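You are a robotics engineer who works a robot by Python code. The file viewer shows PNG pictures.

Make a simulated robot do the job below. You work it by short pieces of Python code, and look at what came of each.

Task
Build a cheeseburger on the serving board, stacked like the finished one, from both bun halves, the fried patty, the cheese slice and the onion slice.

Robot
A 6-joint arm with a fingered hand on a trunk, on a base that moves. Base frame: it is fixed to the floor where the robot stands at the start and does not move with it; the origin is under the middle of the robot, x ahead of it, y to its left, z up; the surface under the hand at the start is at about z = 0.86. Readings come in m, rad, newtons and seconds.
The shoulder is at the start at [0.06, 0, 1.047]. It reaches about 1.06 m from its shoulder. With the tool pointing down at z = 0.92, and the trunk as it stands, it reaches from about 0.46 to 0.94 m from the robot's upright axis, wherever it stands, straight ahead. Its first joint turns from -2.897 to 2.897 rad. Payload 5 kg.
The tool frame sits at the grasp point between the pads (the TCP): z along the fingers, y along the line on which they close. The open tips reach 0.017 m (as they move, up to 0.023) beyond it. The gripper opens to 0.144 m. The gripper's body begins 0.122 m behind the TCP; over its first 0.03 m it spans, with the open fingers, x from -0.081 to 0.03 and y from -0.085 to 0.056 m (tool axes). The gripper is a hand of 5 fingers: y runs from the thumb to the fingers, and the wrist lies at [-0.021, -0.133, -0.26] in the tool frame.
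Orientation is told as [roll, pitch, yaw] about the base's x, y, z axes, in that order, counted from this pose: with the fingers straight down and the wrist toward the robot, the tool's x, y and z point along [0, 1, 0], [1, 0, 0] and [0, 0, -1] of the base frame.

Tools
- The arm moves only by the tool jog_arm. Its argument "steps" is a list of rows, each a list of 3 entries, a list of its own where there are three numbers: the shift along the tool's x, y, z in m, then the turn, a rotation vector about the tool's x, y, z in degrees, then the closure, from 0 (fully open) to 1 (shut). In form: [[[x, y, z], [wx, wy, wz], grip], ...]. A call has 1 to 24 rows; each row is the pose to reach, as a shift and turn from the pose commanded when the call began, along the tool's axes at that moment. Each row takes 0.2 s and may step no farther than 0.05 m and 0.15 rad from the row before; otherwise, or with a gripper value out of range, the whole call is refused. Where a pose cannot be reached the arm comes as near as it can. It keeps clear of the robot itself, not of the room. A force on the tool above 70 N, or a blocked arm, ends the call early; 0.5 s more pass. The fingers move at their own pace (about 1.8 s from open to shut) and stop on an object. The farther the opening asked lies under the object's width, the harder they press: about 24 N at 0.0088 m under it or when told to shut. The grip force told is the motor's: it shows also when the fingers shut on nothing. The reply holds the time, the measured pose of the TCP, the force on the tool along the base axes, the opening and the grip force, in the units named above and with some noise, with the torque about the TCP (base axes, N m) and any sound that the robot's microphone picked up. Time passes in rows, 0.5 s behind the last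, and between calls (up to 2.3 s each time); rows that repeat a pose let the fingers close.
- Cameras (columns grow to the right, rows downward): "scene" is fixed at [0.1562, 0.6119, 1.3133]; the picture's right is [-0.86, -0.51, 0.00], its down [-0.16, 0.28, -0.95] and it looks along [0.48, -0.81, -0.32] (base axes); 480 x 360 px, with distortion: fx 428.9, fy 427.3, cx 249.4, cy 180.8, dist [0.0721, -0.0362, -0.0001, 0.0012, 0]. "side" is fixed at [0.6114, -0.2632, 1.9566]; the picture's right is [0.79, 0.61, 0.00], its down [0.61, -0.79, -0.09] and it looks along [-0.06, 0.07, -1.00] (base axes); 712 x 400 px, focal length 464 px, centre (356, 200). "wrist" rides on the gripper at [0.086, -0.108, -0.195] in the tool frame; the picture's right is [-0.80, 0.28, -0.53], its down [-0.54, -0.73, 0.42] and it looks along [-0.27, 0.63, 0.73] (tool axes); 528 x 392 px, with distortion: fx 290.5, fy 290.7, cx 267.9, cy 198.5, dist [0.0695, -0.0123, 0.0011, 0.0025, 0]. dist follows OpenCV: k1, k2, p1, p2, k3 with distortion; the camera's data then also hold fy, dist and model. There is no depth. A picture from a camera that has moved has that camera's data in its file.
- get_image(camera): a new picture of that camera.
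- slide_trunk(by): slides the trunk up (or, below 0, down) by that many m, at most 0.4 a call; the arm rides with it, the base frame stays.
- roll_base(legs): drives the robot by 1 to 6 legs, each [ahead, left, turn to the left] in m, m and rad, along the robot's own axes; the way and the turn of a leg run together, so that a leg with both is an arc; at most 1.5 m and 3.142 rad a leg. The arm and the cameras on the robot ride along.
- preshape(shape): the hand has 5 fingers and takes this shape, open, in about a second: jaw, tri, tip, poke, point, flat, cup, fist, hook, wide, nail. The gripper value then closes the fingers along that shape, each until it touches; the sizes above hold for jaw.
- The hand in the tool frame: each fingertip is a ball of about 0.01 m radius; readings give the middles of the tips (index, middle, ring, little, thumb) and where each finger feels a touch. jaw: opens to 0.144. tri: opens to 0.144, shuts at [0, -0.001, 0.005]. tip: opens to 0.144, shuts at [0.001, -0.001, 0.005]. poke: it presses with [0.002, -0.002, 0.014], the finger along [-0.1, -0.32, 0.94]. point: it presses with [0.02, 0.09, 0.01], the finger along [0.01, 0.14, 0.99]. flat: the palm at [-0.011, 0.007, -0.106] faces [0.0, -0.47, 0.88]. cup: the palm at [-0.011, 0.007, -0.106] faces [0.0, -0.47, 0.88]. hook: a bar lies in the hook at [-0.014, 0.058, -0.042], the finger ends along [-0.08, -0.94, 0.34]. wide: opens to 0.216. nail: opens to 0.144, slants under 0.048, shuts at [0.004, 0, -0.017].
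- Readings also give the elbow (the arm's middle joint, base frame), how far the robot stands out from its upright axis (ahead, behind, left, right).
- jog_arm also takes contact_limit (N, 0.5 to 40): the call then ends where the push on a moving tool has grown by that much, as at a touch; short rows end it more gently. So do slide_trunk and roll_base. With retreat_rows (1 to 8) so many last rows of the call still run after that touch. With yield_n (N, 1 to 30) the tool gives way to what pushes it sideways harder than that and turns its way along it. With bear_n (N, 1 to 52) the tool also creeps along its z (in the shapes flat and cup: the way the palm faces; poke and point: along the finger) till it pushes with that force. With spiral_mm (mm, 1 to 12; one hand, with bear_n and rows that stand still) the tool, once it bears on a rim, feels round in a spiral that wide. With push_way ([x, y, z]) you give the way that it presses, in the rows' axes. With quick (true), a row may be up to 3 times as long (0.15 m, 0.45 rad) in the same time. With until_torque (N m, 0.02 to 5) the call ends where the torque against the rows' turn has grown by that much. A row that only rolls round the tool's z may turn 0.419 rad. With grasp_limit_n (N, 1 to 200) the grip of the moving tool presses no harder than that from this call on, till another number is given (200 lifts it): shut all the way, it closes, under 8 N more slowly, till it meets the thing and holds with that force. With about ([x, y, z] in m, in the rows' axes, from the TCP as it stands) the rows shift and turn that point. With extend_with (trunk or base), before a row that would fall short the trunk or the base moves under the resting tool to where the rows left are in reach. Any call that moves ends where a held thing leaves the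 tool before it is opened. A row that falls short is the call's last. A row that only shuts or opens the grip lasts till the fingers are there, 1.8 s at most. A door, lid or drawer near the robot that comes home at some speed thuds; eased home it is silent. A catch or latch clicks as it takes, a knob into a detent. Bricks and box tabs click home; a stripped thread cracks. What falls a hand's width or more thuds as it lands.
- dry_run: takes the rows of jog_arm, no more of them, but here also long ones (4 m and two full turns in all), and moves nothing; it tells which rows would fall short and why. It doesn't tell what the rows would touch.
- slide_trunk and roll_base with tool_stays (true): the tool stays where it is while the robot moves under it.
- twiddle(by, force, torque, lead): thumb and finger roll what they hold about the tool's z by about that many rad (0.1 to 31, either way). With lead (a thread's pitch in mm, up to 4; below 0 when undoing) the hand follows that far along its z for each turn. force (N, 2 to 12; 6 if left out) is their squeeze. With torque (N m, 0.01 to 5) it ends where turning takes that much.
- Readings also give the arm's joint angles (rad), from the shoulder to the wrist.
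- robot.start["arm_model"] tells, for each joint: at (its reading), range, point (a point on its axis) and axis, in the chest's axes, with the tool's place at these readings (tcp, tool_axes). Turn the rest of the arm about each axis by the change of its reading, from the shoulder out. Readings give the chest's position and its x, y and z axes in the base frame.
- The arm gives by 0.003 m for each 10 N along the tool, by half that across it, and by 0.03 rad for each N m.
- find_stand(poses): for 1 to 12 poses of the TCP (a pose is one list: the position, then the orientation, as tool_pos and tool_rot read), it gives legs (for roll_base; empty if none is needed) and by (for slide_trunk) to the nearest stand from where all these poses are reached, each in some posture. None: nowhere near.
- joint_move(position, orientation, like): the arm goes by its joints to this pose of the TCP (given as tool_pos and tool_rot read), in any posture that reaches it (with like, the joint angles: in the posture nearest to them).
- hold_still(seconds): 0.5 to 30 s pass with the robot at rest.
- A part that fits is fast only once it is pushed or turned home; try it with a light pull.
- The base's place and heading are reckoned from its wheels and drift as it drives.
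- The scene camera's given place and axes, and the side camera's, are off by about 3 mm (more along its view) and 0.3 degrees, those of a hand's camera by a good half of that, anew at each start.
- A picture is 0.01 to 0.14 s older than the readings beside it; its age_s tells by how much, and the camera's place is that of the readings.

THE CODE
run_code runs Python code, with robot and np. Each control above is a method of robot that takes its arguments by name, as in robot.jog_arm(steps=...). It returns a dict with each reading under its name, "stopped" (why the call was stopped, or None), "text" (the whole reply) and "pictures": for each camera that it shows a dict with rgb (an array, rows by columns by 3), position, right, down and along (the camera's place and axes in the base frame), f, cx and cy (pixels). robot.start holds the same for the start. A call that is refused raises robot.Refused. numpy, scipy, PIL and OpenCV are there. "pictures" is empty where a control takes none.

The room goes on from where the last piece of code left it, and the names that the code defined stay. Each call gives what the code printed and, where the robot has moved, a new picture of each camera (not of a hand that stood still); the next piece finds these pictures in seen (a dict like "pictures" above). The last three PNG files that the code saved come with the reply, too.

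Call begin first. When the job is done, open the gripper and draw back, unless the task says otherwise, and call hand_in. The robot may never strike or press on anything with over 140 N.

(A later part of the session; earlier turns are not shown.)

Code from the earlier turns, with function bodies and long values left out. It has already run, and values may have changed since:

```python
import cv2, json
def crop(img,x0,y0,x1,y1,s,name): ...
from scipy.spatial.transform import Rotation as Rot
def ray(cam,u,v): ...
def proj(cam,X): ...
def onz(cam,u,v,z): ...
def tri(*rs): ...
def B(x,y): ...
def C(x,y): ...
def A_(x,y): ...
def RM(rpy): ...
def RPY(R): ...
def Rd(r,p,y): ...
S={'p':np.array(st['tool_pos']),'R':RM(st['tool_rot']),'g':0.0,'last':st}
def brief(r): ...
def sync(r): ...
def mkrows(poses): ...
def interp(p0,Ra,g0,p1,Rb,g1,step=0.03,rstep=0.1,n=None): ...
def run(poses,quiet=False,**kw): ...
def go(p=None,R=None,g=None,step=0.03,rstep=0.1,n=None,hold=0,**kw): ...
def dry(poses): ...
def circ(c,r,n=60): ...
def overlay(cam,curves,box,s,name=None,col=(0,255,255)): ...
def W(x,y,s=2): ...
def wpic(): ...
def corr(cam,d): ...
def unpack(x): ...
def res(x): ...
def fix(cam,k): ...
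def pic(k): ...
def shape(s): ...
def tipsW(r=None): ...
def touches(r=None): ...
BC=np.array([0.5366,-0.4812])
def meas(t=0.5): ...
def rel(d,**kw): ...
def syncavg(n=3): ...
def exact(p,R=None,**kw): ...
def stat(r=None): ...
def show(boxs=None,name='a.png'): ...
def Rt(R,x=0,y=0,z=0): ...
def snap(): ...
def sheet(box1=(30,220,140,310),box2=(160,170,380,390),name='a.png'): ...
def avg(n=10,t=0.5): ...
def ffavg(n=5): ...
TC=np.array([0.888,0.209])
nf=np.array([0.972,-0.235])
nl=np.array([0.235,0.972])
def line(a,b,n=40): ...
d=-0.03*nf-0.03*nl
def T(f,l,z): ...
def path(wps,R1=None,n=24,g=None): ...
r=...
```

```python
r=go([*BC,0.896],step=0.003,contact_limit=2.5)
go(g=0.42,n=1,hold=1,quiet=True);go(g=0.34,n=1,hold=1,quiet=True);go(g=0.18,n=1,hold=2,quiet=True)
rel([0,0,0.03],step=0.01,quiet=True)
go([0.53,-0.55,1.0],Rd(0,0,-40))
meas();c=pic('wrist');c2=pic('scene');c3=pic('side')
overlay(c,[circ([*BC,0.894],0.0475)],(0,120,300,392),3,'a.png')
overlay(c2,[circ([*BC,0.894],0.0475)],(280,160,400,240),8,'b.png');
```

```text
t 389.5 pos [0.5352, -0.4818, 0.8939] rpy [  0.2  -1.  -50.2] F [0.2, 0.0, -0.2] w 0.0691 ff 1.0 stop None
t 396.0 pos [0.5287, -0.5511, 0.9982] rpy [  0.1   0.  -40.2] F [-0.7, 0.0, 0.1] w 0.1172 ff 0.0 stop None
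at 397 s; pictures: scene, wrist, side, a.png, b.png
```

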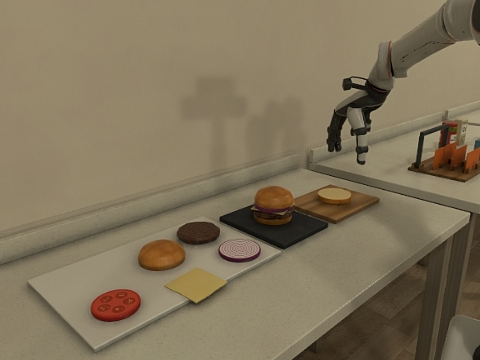

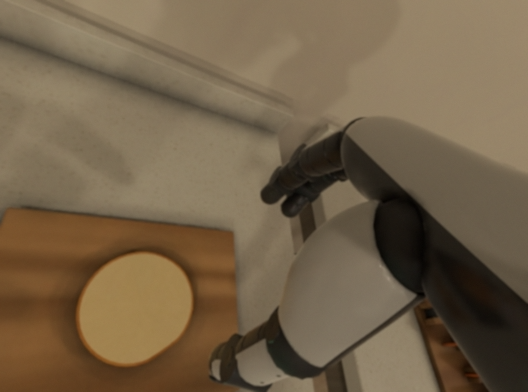

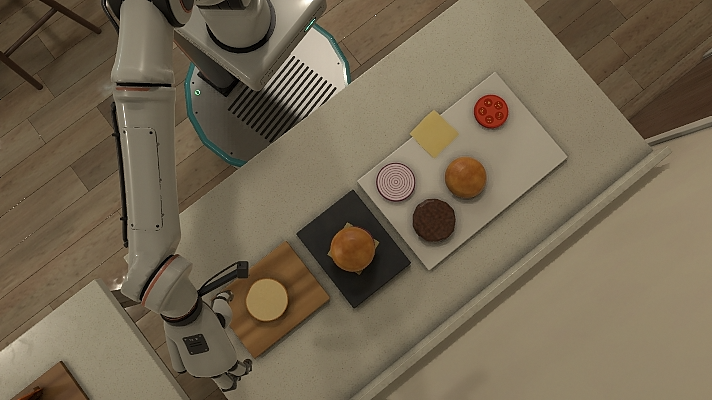

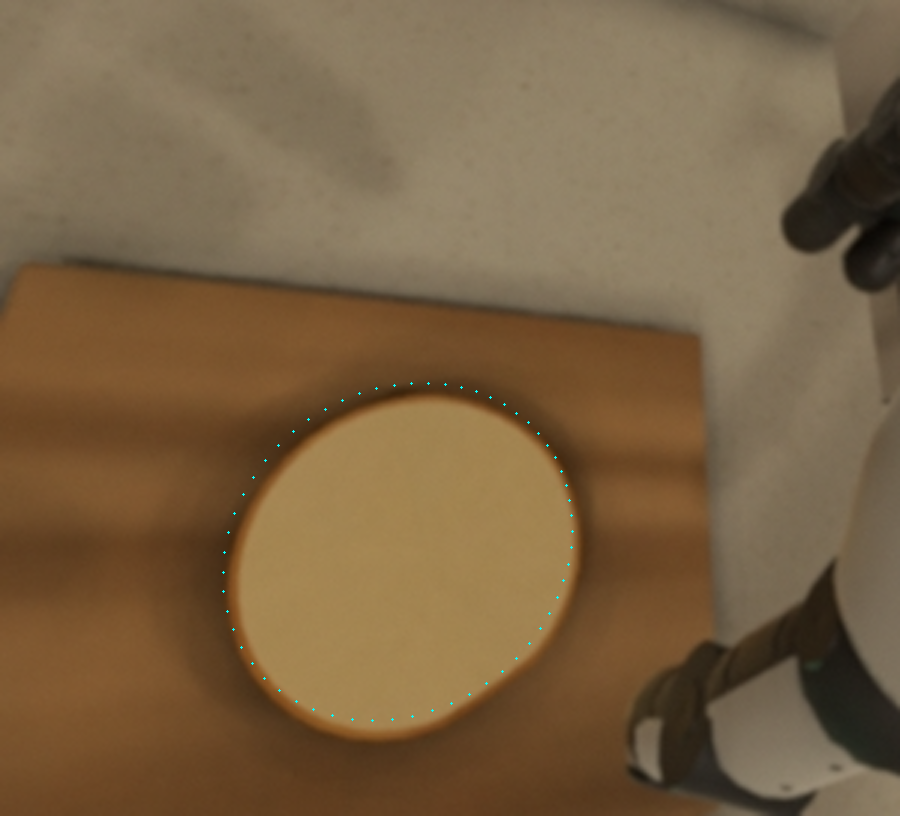

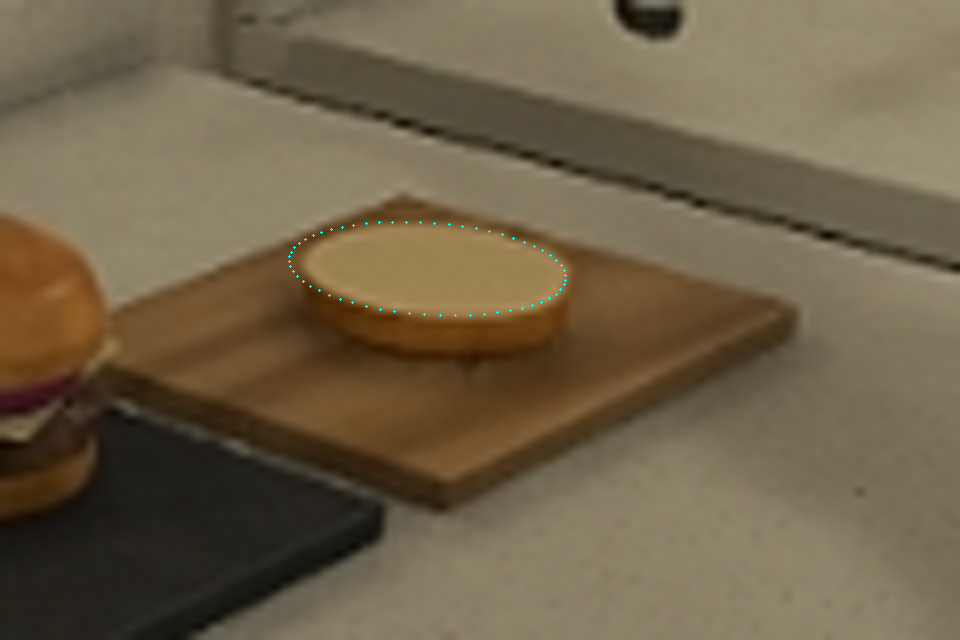

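```python
SC=np.array([0.5335,-0.482])
pp=np.array([0.725,-0.1075])
go([0.60,-0.45,1.03],quiet=True)
Rg=Rt(Rd(0,0,-45),x=-0.7)
go([*pp,1.02],Rg,g=0.14,quiet=True)
exact([*pp,0.90],Rg,step=0.02)
c=pic('wrist');overlay(c,[circ([*pp,0.883],0.049)],(120,150,400,392),3,'b.png')
r=go([*pp,0.880],step=0.0012,contact_limit=2)
meas();print(S['last']['tool_pos']);stat();print(tipsW()[[0,1,4]])
rel([0,0,0.0005],quiet=True)
LOG=[]
for g in [0.27,0.31,0.34,0.37]:
    r=go(g=g,n=1,hold=3,grasp_limit_n=4,quiet=True);print(g,end=' ');stat();snap()
    if r['finger_force']>2: break
sheet(box1=(150,180,250,270))
```

```text
t 405.3 pos [0.7253, -0.1084, 0.8987] rpy [  0.   -0.7 -45. ] F [-0.2, -0.7, 0.4] w 0.1217 ff 0.1 stop None
!! stopped/err stopped in row 14: the force on the tool changed by as much as was asked; the commanded pose now lies on the row's line, as far along as the tool got 0.0061
t 408.6 pos [0.7255, -0.1076, 0.8861] rpy [ -0.1  -0.9 -44.8] F [0.7, -0.1, 1.6] w 0.1224 ff 0.2 stop stopped in row 14: the force on the tool changed by as much as was asked; the commanded pose now lies on the row's line, as far along as the tool got
[0.7254, -0.1077, 0.8861]
w 0.1224 ff 0.0 ['mean force: [0.26, 0.84, 1.6]', 'touch: [-, [-0.0174, 0.0743, 0.0179], -, -, -]'] [[12.2, 71.8, 5.2], [-13.3, 72.0, 6.2], [0.5, -73.8, 4.2]]
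[[ 0.785  -0.1497  0.882 ]
 [ 0.7672 -0.1679  0.881 ]
 [ 0.6734 -0.0554  0.8808]]
0.27 w 0.101 ff 2.1 ['mean force: [-0.13, 0.29, 2.06]', 'touch: [-, [-0.0188, 0.061, 0.0181], -, -, [0.0053, -0.0686, 0.0153]]'] [[11.7, 61.3, 5.8], [-12.0, 60.7, 5.3], [-0.6, -60.6, 4.4]]
at 411 s; pictures: scene, wrist, side, b.png, a.png
```

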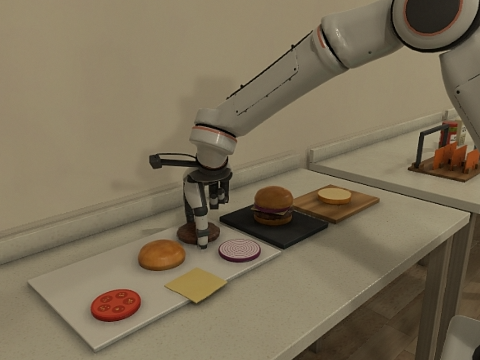

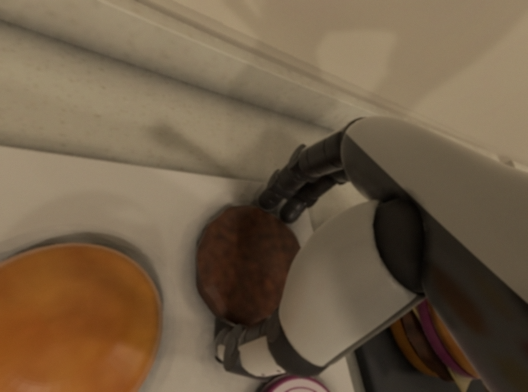

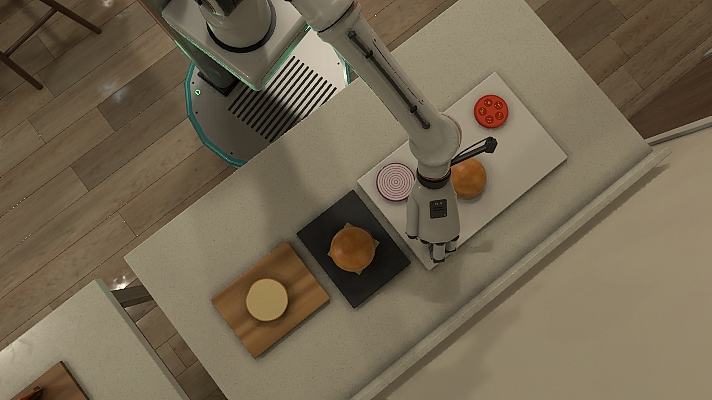

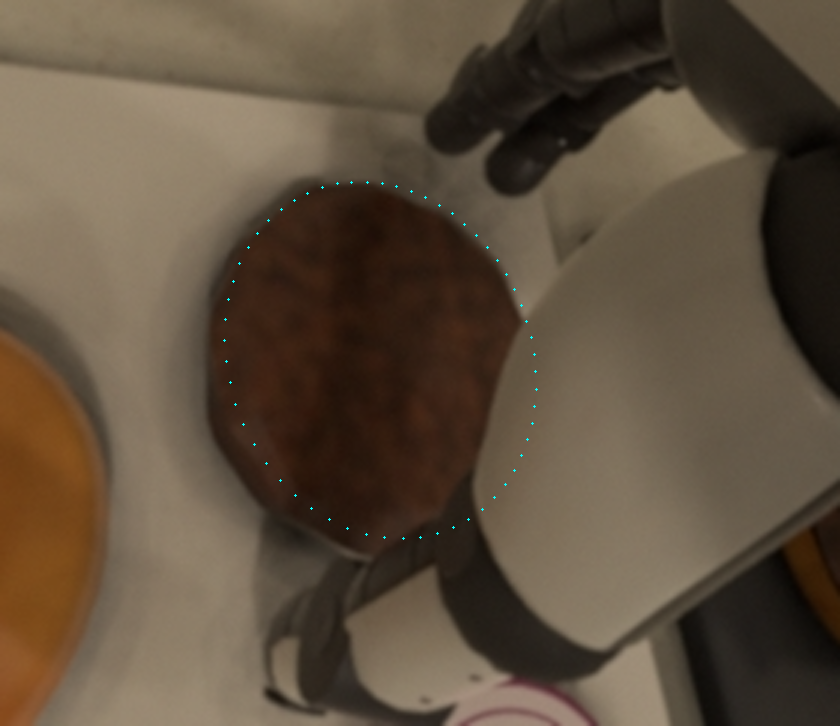

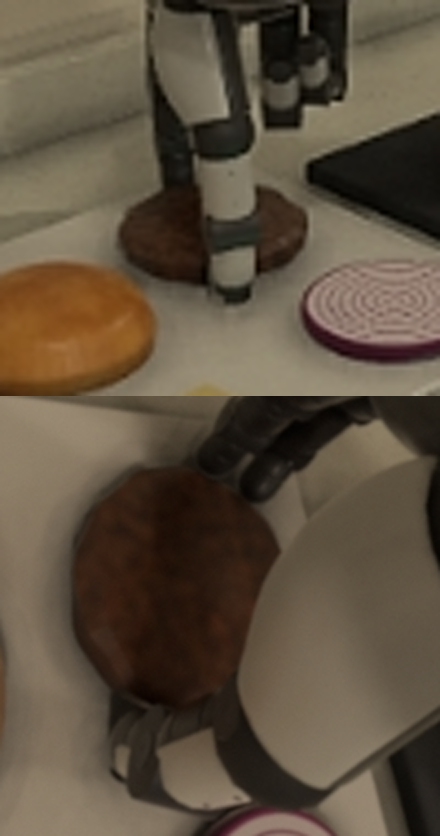

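```python
rel([0,0,0.001],quiet=True);stat()
LOG=[]
for g in [0.30,0.33,0.36,0.39]:
    r=go(g=g,n=1,hold=3,grasp_limit_n=4,quiet=True);print(g,r['tool_pos'],end=' ');stat();snap()
    if r['finger_force']>2.5: break
sheet(box1=(150,180,250,270))
```

```text
w 0.0994 ff 1.3 ['touch: [-, -, -, -, [0.0057, -0.068, 0.0162]]'] [[12.8, 60.0, 6.5], [-12.3, 60.2, 5.6], [0.7, -59.7, 4.1]]
0.3 [0.7245, -0.1081, 0.8886] w 0.1004 ff 0.1 ['mean force: [-0.06, -0.06, 0.4]'] [[12.8, 60.0, 6.5], [-12.6, 60.6, 5.4], [0.8, -61.0, 3.9]]
0.33 [0.7246, -0.1081, 0.8886] w 0.0967 ff 0.1 ['mean force: [0.03, -0.01, 0.37]'] [[11.2, 58.3, 5.8], [-12.8, 59.3, 6.3], [0.3, -60.5, 3.9]]
0.36 [0.7246, -0.1081, 0.8886] w 0.0925 ff 1.9 ['mean force: [0.34, -0.17, 0.13]'] [[12.2, 56.7, 4.8], [-12.3, 56.9, 4.5], [0.2, -59.1, 3.8]]
0.39 [0.7246, -0.1081, 0.8887] w 0.0913 ff 3.5 ['mean force: [0.15, -0.45, 0.17]'] [[13.0, 56.4, 4.5], [-12.3, 56.9, 4.5], [0.3, -58.2, 4.3]]
at 416 s; pictures: scene, wrist, side, a.png
```

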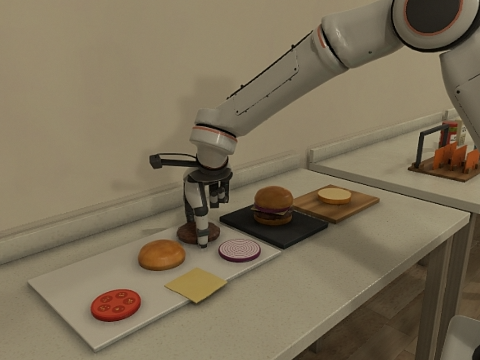

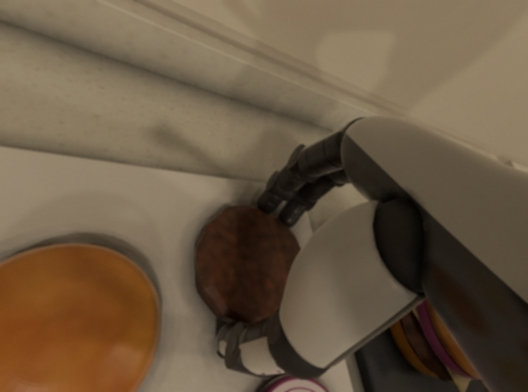

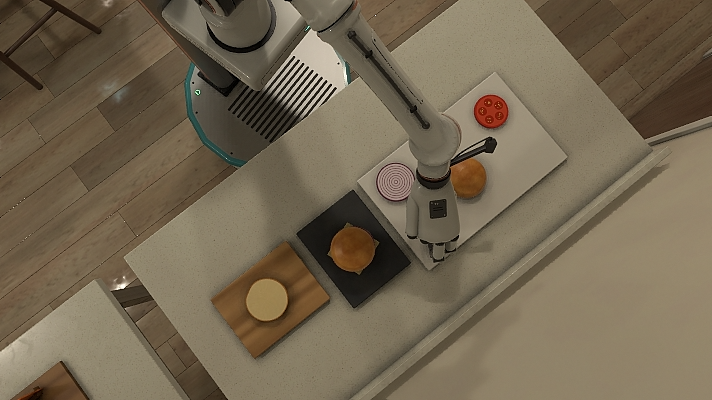

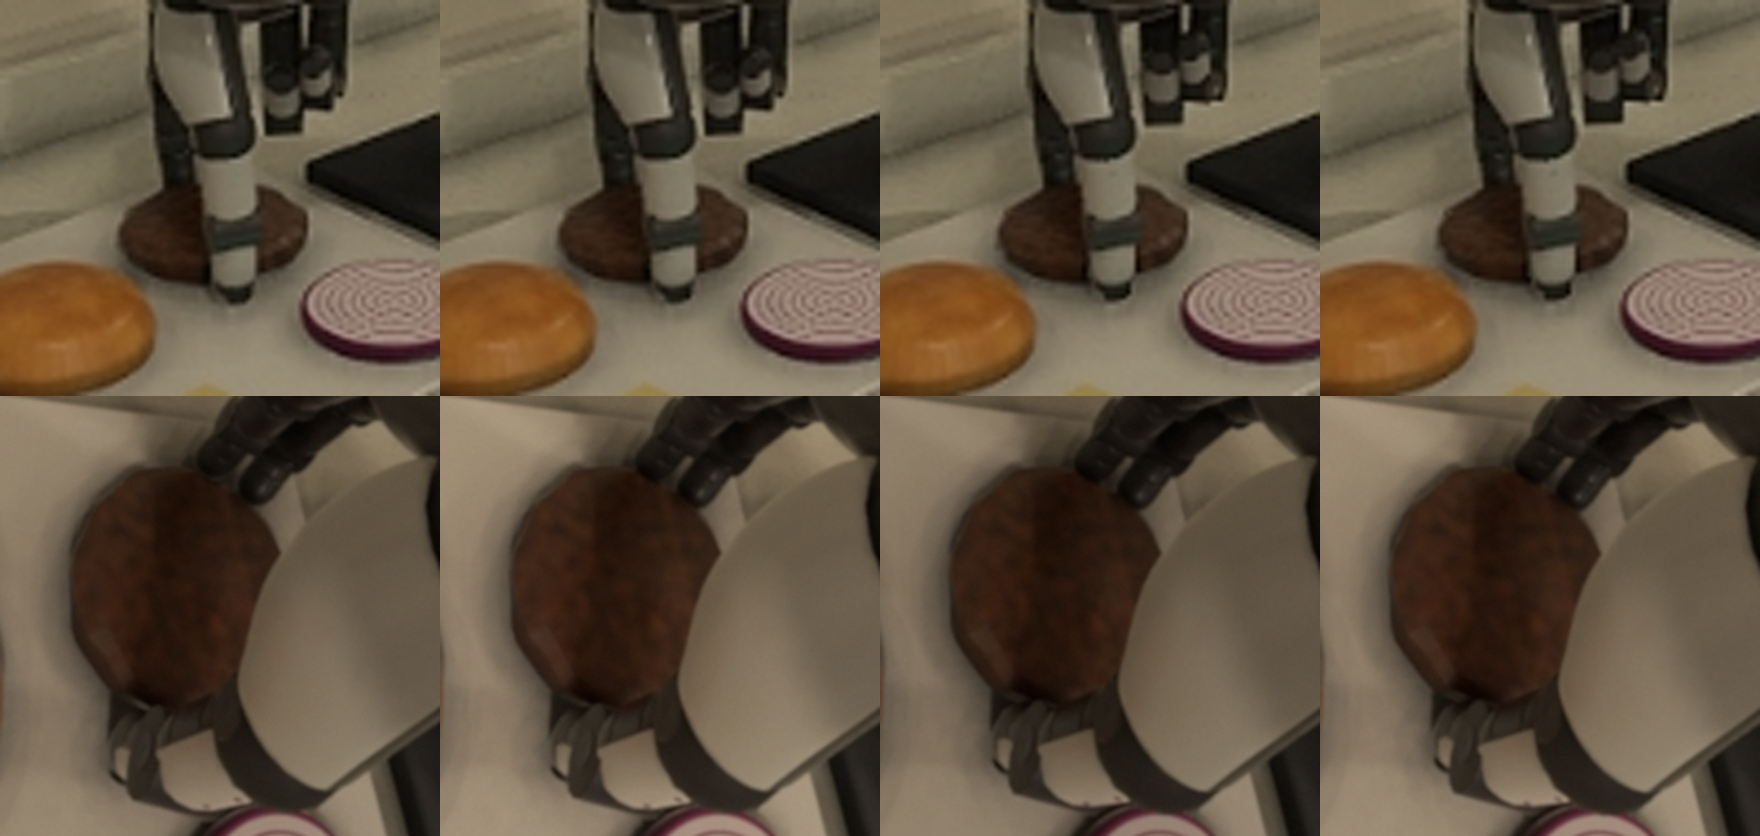

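```python
go(g=0.29,n=1,hold=2,quiet=True)
rel([0,0,-0.0018],quiet=True,hold=2);print(S['last']['tool_pos']);stat()
LOG=[]
for g in [0.33,0.36,0.39]:
    r=go(g=g,n=1,hold=3,grasp_limit_n=4,quiet=True);print(g,r['tool_pos'],end=' ');stat()
print(tipsW()[[0,1,4]]);snap()
r=rel([0,0,0.006],n=3);stat();snap()
if not r['stopped']:
    r=rel([0,0,0.008],n=3);stat();snap()
    r=meas(3);stat();snap()
sheet(box1=(150,180,250,270))
```

```text
[0.7247, -0.1083, 0.8883]
w 0.1023 ff 0.1 ['mean force: [0.2, -0.18, 1.27]', 'touch: [-, [-0.018, 0.0621, 0.0171], -, -, [0.0044, -0.0699, 0.0164]]'] [[12.8, 60.7, 6.4], [-11.3, 61.3, 5.7], [0.1, -63.8, 4.3]]
0.33 [0.7247, -0.1084, 0.8883] w 0.0943 ff 0.2 ['mean force: [-0.05, 0.1, 2.15]', 'touch: [-, [-0.0179, 0.0568, 0.0169], -, -, [0.0048, -0.0666, 0.016]]'] [[12.3, 57.9, 5.4], [-11.7, 57.9, 6.1], [-0.8, -59.6, 4.1]]
0.36 [0.7245, -0.1081, 0.8887] w 0.0952 ff 4.3 ['mean force: [0.16, 0.18, 2.75]', 'touch: [-, -, -, -, [0.0049, -0.066, 0.0168]]'] [[13.3, 57.2, 6.1], [-12.6, 57.9, 5.9], [0.1, -59.0, 5.6]]
0.39 [0.7245, -0.1082, 0.8887] w 0.0951 ff 3.6 ['mean force: [0.08, 0.4, 3.04]', 'touch: [-, -, -, -, [0.0047, -0.066, 0.0162]]'] [[13.3, 57.2, 6.1], [-12.6, 57.9, 5.9], [0.1, -59.0, 5.6]]
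[[ 0.7745 -0.1391  0.8831]
 [ 0.7567 -0.158   0.8832]
 [ 0.6828 -0.0665  0.8826]]
t 422.2 pos [0.7244, -0.1085, 0.8903] rpy [  0.   -0.6 -44.9] F [0.2, -0.4, -0.7] w 0.0952 ff 4.2 stop None
w 0.0952 ff 4.2 [] [[13.3, 57.2, 6.1], [-12.6, 57.9, 5.9], [0.0, -58.7, 5.0]]
t 423.3 pos [0.7248, -0.108, 0.8998] rpy [  0.1  -0.7 -44.9] F [0.1, -0.1, -1.0] w 0.0951 ff 3.8 stop None
w 0.0951 ff 3.8 [] [[13.3, 57.2, 6.1], [-12.6, 57.9, 5.9], [0.0, -58.7, 5.0]]
w 0.0951 ff 4.0 ['mean force: [-0.08, 0.09, -1.14]'] [[13.3, 57.2, 6.1], [-12.6, 57.9, 5.9], [0.0, -58.7, 5.0]]
at 426 s; pictures: scene, wrist, side, a.png
```

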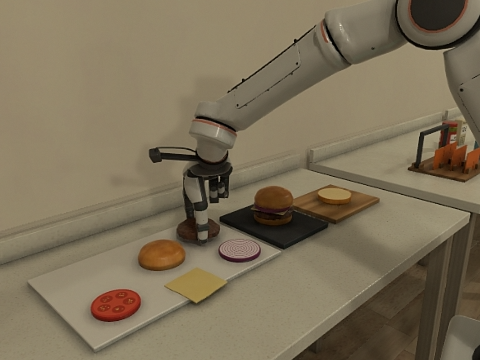

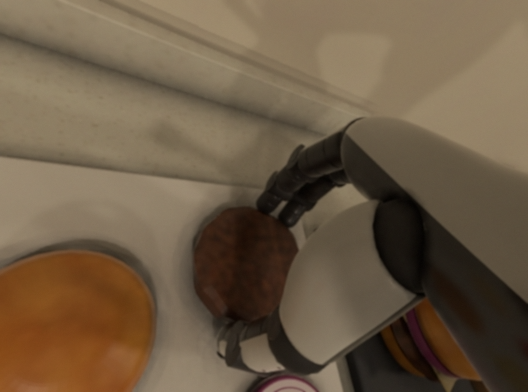

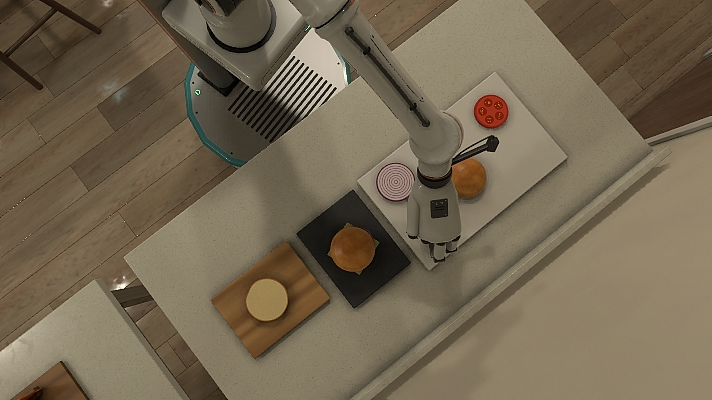

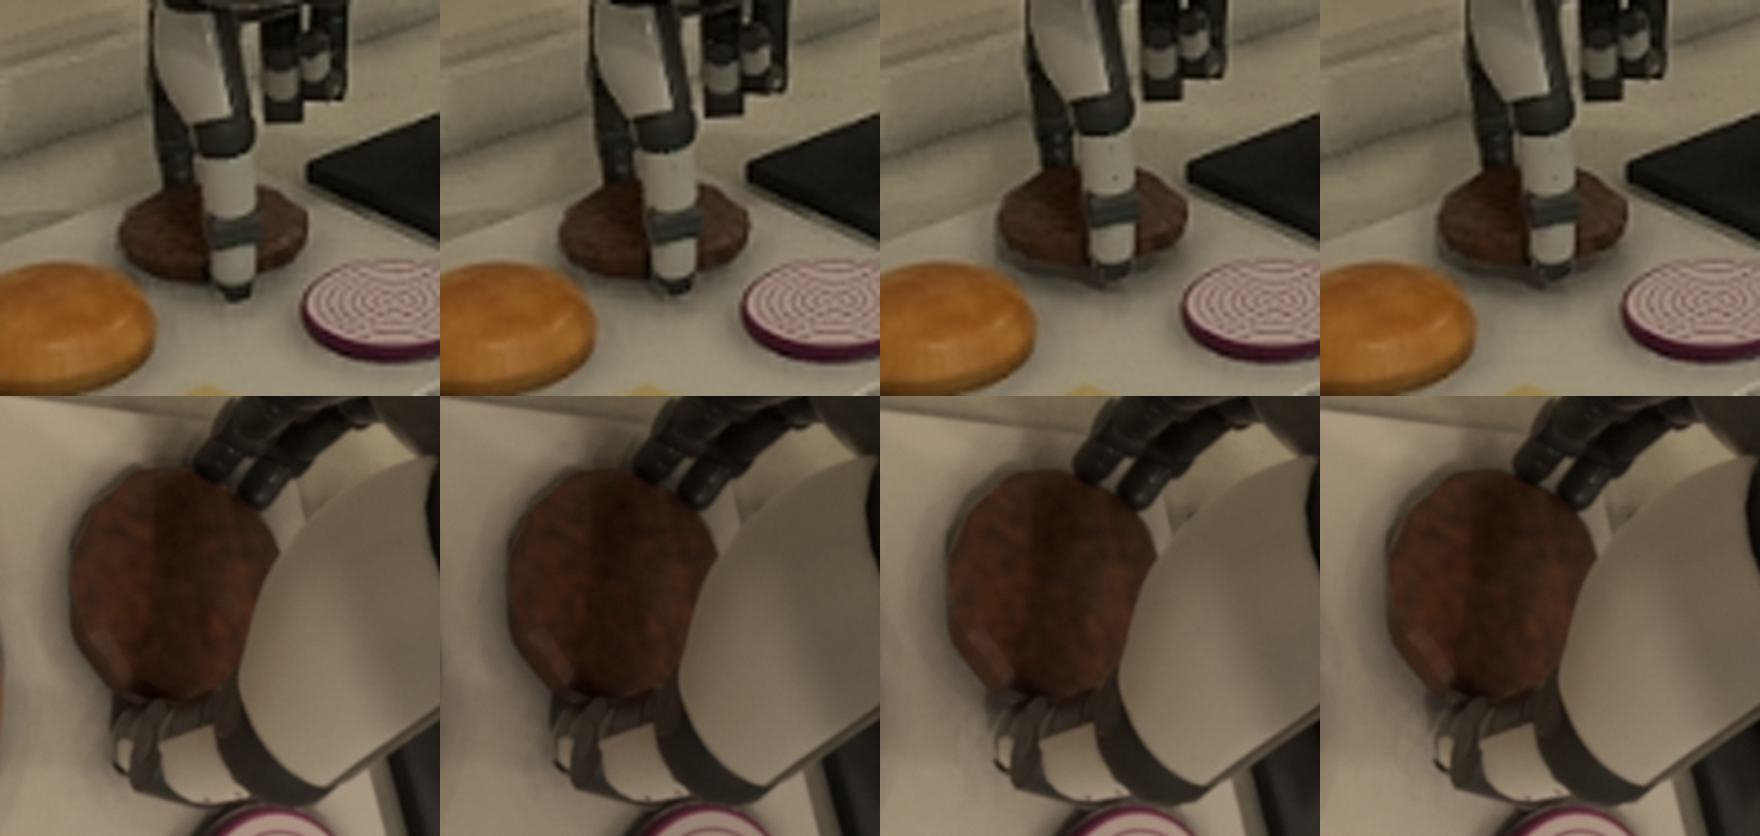

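```python
LOG=[]
r=run(path([T(-0.06,-0.35,0.908)],n=8));stat();snap()
r=meas(4);stat();snap()
a=LOG[0][1]['rgb'][190:330,180:300].astype(float).mean(2);b=LOG[1][1]['rgb'][190:330,180:300].astype(float).mean(2)
print(cv2.phaseCorrelate(a,b))
sheet(box1=(140,170,250,270))
```

```text
t 428.2 pos [0.7476, -0.1163, 0.9086] rpy [  0.1  -0.6 -44.9] F [0.0, 0.4, -1.3] w 0.0951 ff 3.4 stop None
w 0.0951 ff 3.4 [] [[13.3, 57.2, 6.1], [-12.6, 57.9, 5.9], [0.0, -58.7, 5.0]]
w 0.0951 ff 3.7 ['mean force: [-0.07, -0.01, -1.11]'] [[13.3, 57.2, 6.1], [-12.6, 57.9, 5.9], [0.0, -58.7, 5.0]]
((-0.00591895622595473, -0.0037218022184930533), 1.0012562647920125)
at 432 s; pictures: scene, wrist, side, a.png
```

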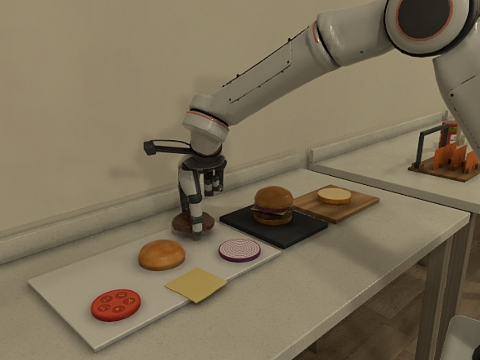

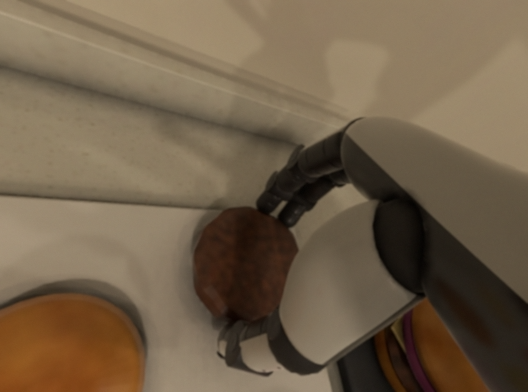

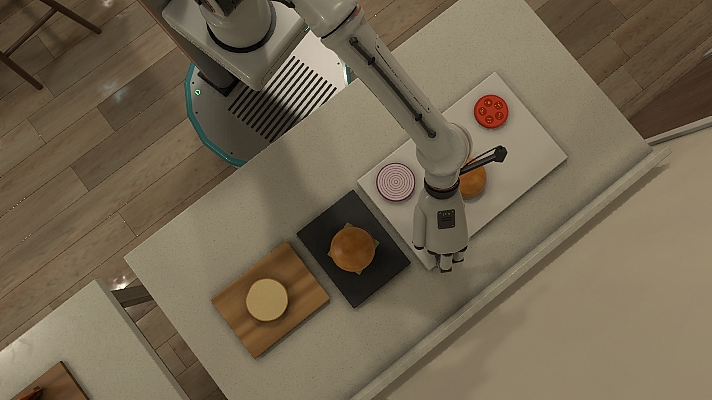

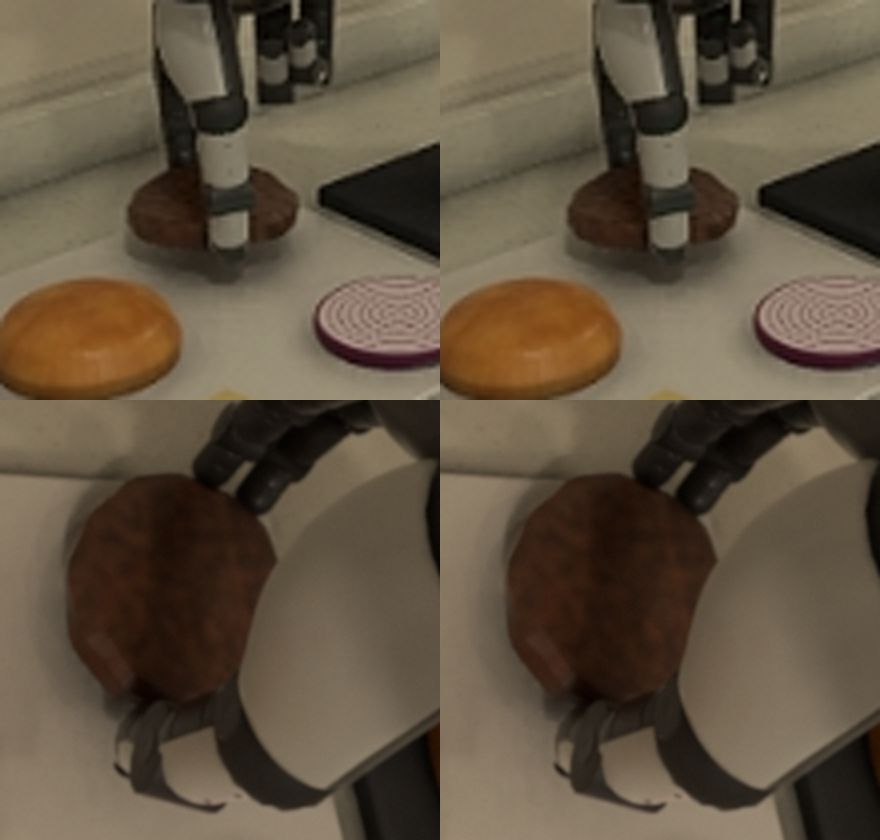

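```python
LOG=[]
r=run(path([T(-0.01,-0.41,0.925),T(-0.005,-0.53,0.935),T(-0.01,-0.63,0.938)]));stat()
if not r['stopped']:
    r=run(path([T(-0.05,-0.72,0.938),[*SC,0.938]],n=18));stat()
    syncavg(2);go([*SC,0.926],step=0.003)
c=pic('wrist');c2=pic('scene');c3=pic('side')
overlay(c,[circ([*SC,0.894],0.0475),circ([*SC,0.920],0.049)],(140,150,400,392),4,'a.png')
overlay(c2,[circ([*SC,0.894],0.0475),circ([*SC,0.920],0.049)],(280,150,400,240),8,'b.png');
```

```text
t 438.2 pos [0.7276, -0.4011, 0.9369] rpy [ -0.1  -0.7 -45.3] F [0.0, -0.4, -1.5] w 0.0952 ff 3.7 stop None
w 0.0952 ff 3.7 [] [[13.3, 57.2, 6.1], [-12.6, 57.9, 5.9], [0.0, -58.7, 5.0]]
t 442.2 pos [0.531, -0.4814, 0.9368] rpy [ -0.1  -0.8 -45.3] F [-0.4, 0.2, -1.0] w 0.0952 ff 4.2 stop None
w 0.0952 ff 4.2 [] [[13.3, 57.2, 6.1], [-12.6, 57.9, 5.9], [0.0, -58.7, 5.0]]
t 444.3 pos [0.5322, -0.4822, 0.9253] rpy [ -0.1  -0.7 -45.3] F [-0.3, -0.6, -0.5] w 0.0952 ff 4.0 stop None
at 444 s; pictures: scene, wrist, side, a.png, b.png
```

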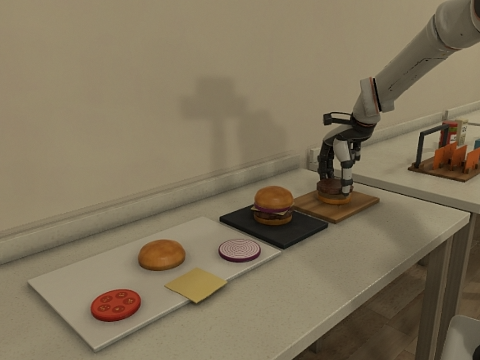

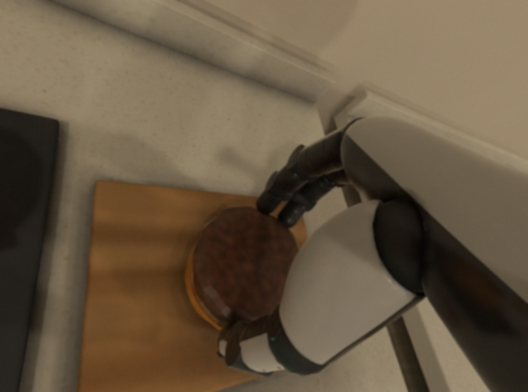

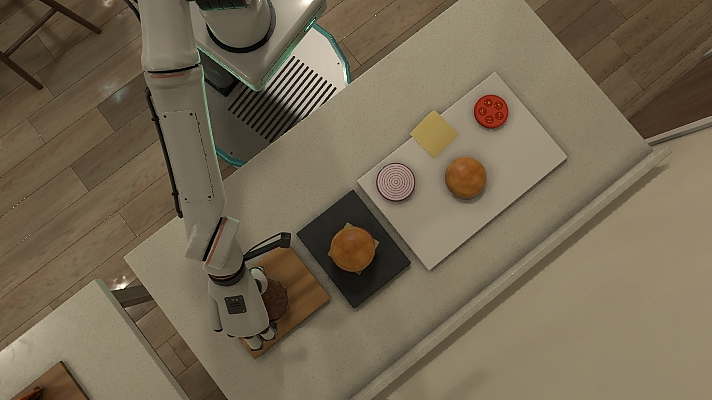

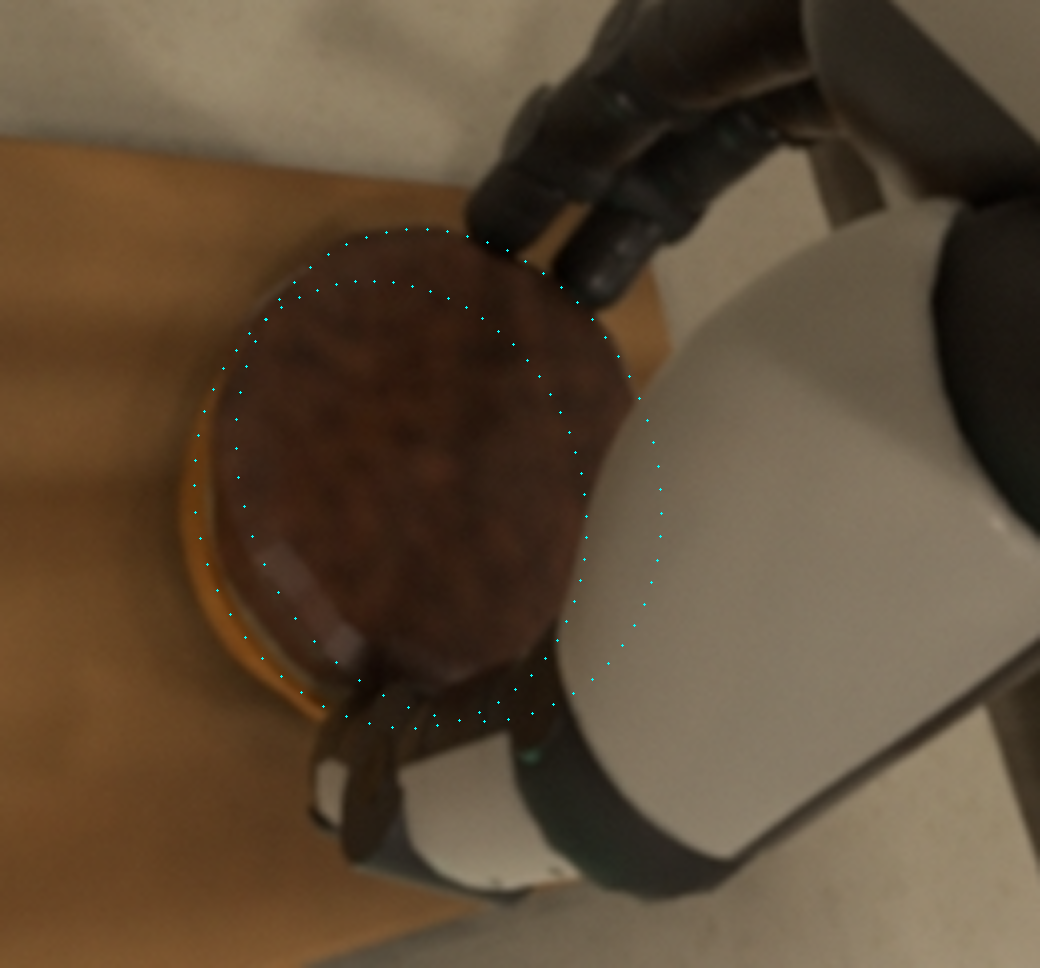

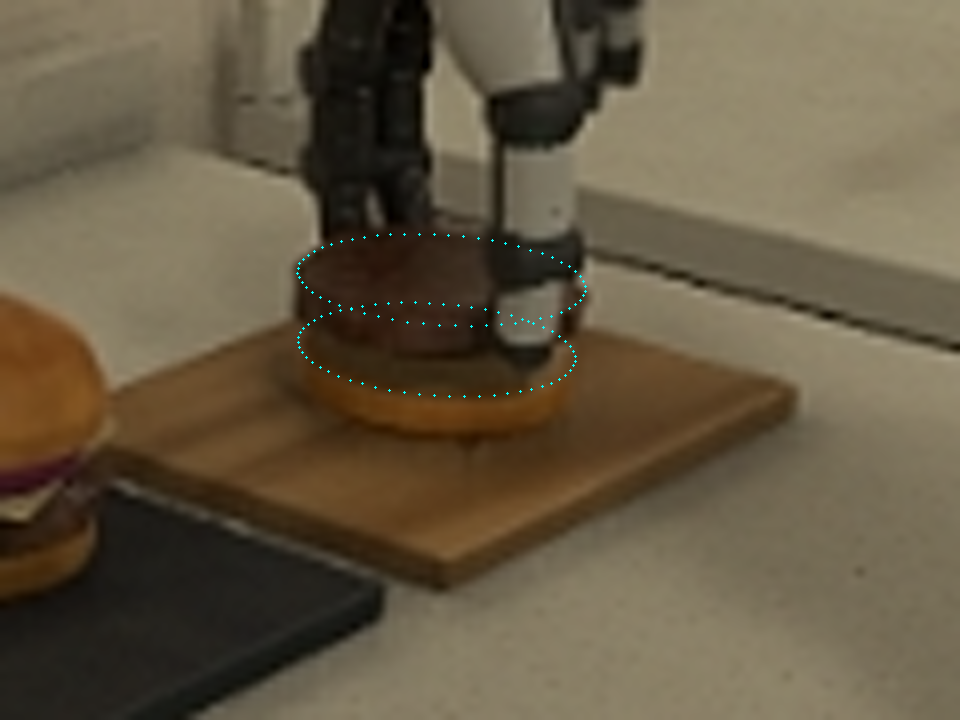

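```python
for z in (0.917,0.914,0.912,0.910):
    go([*SC,z],step=0.002,quiet=True);r=meas(1.5);print(z,r['tool_pos'],r['mean force'],r['finger_force'])
    if r['mean force'][2]>-0.35: break
go(g=0.30,n=1,hold=2,quiet=True);go(g=0.18,n=1,hold=2,quiet=True)
rel([0,0,0.03],step=0.01,quiet=True)
go([0.53,-0.55,1.0],Rd(0,0,-40))
meas();c=pic('wrist');c2=pic('scene');c3=pic('side')
overlay(c,[circ([*SC,0.905],0.049)],(0,170,300,392),3,'a.png')
overlay(c2,[],(240,160,400,240),7,'b.png');
```

```text
0.917 [0.5324, -0.4828, 0.9164] [-0.18, -0.04, -1.1] 4.3
0.914 [0.5332, -0.4818, 0.9145] [-0.16, -0.06, -0.91] 4.7
0.912 [0.5335, -0.4825, 0.9118] [0.16, 0.07, -0.03] 3.8
t 456.2 pos [0.5281, -0.5498, 1.0005] rpy [  0.5   0.2 -40.2] F [-1.0, -0.1, -0.2] w 0.1191 ff 0.1 stop None
at 457 s; pictures: scene, wrist, side, a.png, b.png
```

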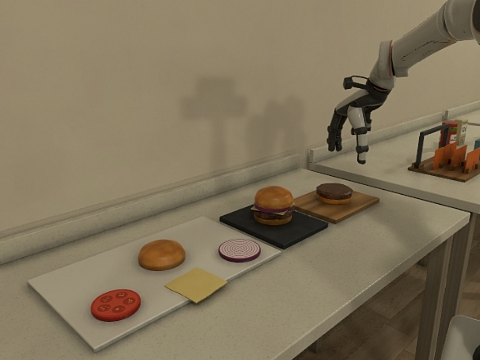

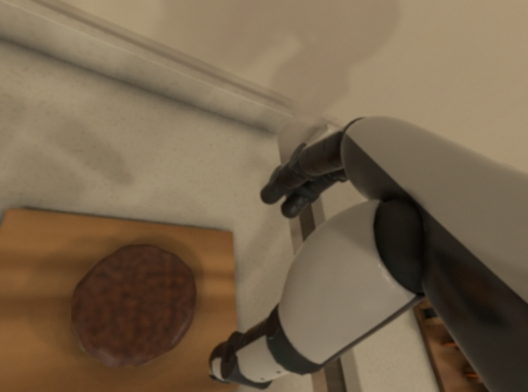

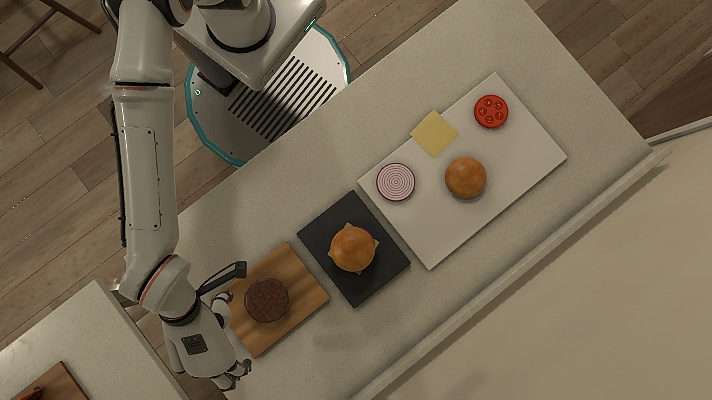

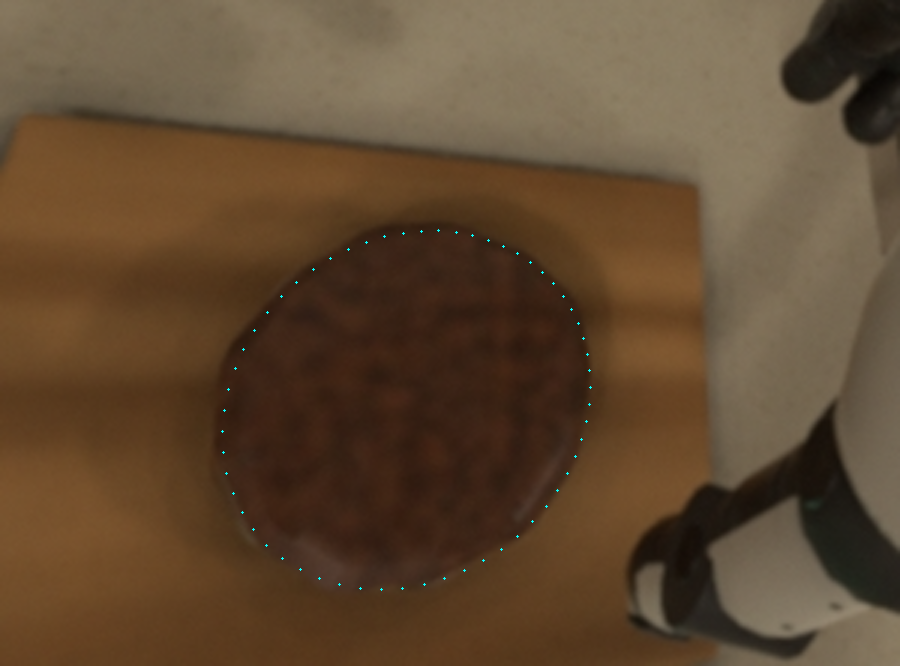

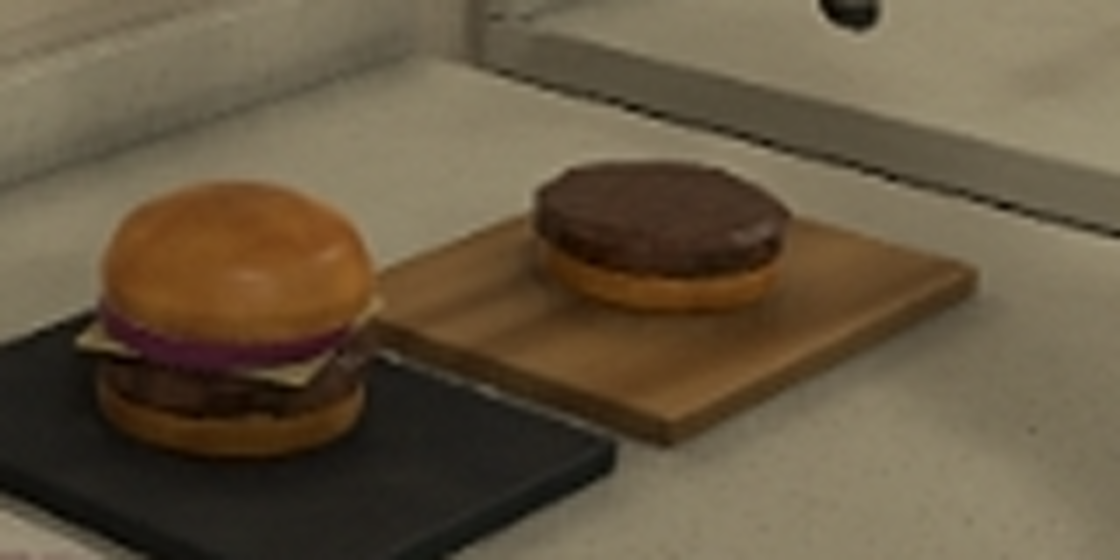

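```python
go([0.56,-0.40,1.04],Rd(0,0,-25),quiet=True)
go([0.58,-0.02,1.02],Rd(0,0,-10),quiet=True)
shape('tip')
for g in [0.7,0.8,0.84,0.87,0.90,0.93,0.955,0.98]:
    r=go(g=g,n=1,hold=3,quiet=True,grasp_limit_n=2);print(g,end=' ');stat()
go(g=0.84,n=1,hold=2,quiet=True)
for yaw in (-7,-25,-52):
  for th in (18,30):
    print(yaw,th);dry([([0.57,0.063,0.95],Rt(Rd(0,0,yaw),x=-th)),([0.57,0.063,0.88],Rt(Rd(0,0,yaw),x=-th))])
for th in (20,35,45):
    print('board',th);dry([([0.56,-0.3,1.05],Rt(Rd(0,0,-30),x=-th)),([0.55,-0.5,1.0],Rt(Rd(0,0,-45),x=-th)),([0.52,-0.47,0.925],Rt(Rd(0,0,-45),x=-th))])
```

```text
0.7 w 0.043 ff 0.1 ['mean force: [-0.08, 0.13, 0.06]'] [[0.6, 32.0, 5.8], [-12.0, -6.2, -67.1], [1.5, -33.2, 3.4]]
0.8 w 0.029 ff 0.0 ['mean force: [0.06, 0.06, -0.13]'] [[0.8, 23.4, 6.2], [-11.9, -4.2, -65.3], [0.1, -26.5, 3.8]]
0.84 w 0.0235 ff 0.1 ['mean force: [0.08, 0.19, 0.06]'] [[-0.6, 22.5, 5.3], [-11.8, -4.3, -67.2], [0.4, -22.7, 3.8]]
0.87 w 0.0209 ff 0.1 ['mean force: [-0.14, 0.1, -0.14]'] [[0.3, 18.6, 6.1], [-11.8, -4.3, -67.2], [0.6, -21.4, 3.8]]
0.9 w 0.0162 ff 0.0 ['mean force: [-0.28, 0.17, -0.18]'] [[1.3, 17.5, 6.3], [-11.8, -4.3, -67.2], [-0.1, -19.1, 3.9]]
0.93 w 0.0115 ff 0.0 ['mean force: [0.07, 0.12, -0.04]'] [[0.4, 15.0, 6.5], [-11.8, -4.3, -67.2], [1.2, -16.2, 3.9]]
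0.955 w 0.0088 ff 0.1 ['mean force: [0.0, -0.14, -0.09]'] [[2.2, 14.0, 5.4], [-11.8, -4.3, -67.2], [0.1, -14.2, 3.6]]
0.98 w 0.0045 ff 0.1 ['mean force: [-0.03, -0.13, 0.0]'] [[1.4, 10.5, 6.1], [-11.8, -6.3, -67.3], [-0.1, -13.3, 3.9]]
-7 18
every row is in reach
fingertips at the last pose, as now bent (base frame): [[0.59, 0.062, 0.882], [0.541, 0.054, 0.942], [0.531, 0.032, 0.952], [0.525, 0.016, 0.961], [0.548, 0.066, 0.87]]
-7 30
would fall short: row 1, 2 (row 1: joint 3 at its end (1 is at the shoulder); short by 0.018 m and 0.087 rad; the last pose is in reach with the trunk moved by -0.15 m; with extend_with the robot looks for a place from which the rows are in reach)
fingertips at the last pose, as now bent (base frame): [[0.59, 0.062, 0.886], [0.529, 0.056, 0.935], [0.517, 0.034, 0.943], [0.509, 0.018, 0.951], [0.551, 0.065, 0.866]]
-25 18
every row is in reach
fingertips at the last pose, as now bent (base frame): [[0.589, 0.055, 0.882], [0.54, 0.063, 0.942], [0.523, 0.045, 0.952], [0.512, 0.032, 0.961], [0.55, 0.072, 0.87]]
-25 30
every row is in reach
fingertips at the last pose, as now bent (base frame): [[0.588, 0.055, 0.886], [0.529, 0.068, 0.935], [0.51, 0.051, 0.943], [0.498, 0.038, 0.951], [0.553, 0.071, 0.866]]
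-52 18
every row is in reach
fingertips at the last pose, as now bent (base frame): [[0.583, 0.047, 0.882], [0.543, 0.076, 0.942], [0.52, 0.068, 0.952], [0.504, 0.061, 0.961], [0.556, 0.079, 0.87]]
-52 30
every row is in reach
fingertips at the last pose, as now bent (base frame): [[0.583, 0.047, 0.886], [0.535, 0.086, 0.935], [0.511, 0.079, 0.943], [0.494, 0.073, 0.951], [0.558, 0.077, 0.866]]
board 20
every row is in reach
fingertips at the last pose, as now bent (base frame): [[0.536, -0.485, 0.926], [0.491, -0.459, 0.984], [0.469, -0.469, 0.994], [0.454, -0.478, 1.003], [0.505, -0.456, 0.913]]
board 35
every row is in reach
fingertips at the last pose, as now bent (base frame): [[0.535, -0.484, 0.932], [0.481, -0.448, 0.975], [0.457, -0.458, 0.983], [0.44, -0.465, 0.99], [0.508, -0.458, 0.908]]
board 45
would fall short: row 1, 2, 3 (row 1: the arm can't take that pose from this posture; short by 0.147 m and 0.454 rad; another posture of the arm reaches the last pose; with extend_with the robot looks for a place from which the rows are in reach)
fingertips at the last pose, as now bent (base frame): [[0.534, -0.483, 0.935], [0.475, -0.443, 0.967], [0.451, -0.451, 0.972], [0.433, -0.458, 0.979], [0.51, -0.461, 0.905]]
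at 476 s; pictures: scene, wrist, side
```

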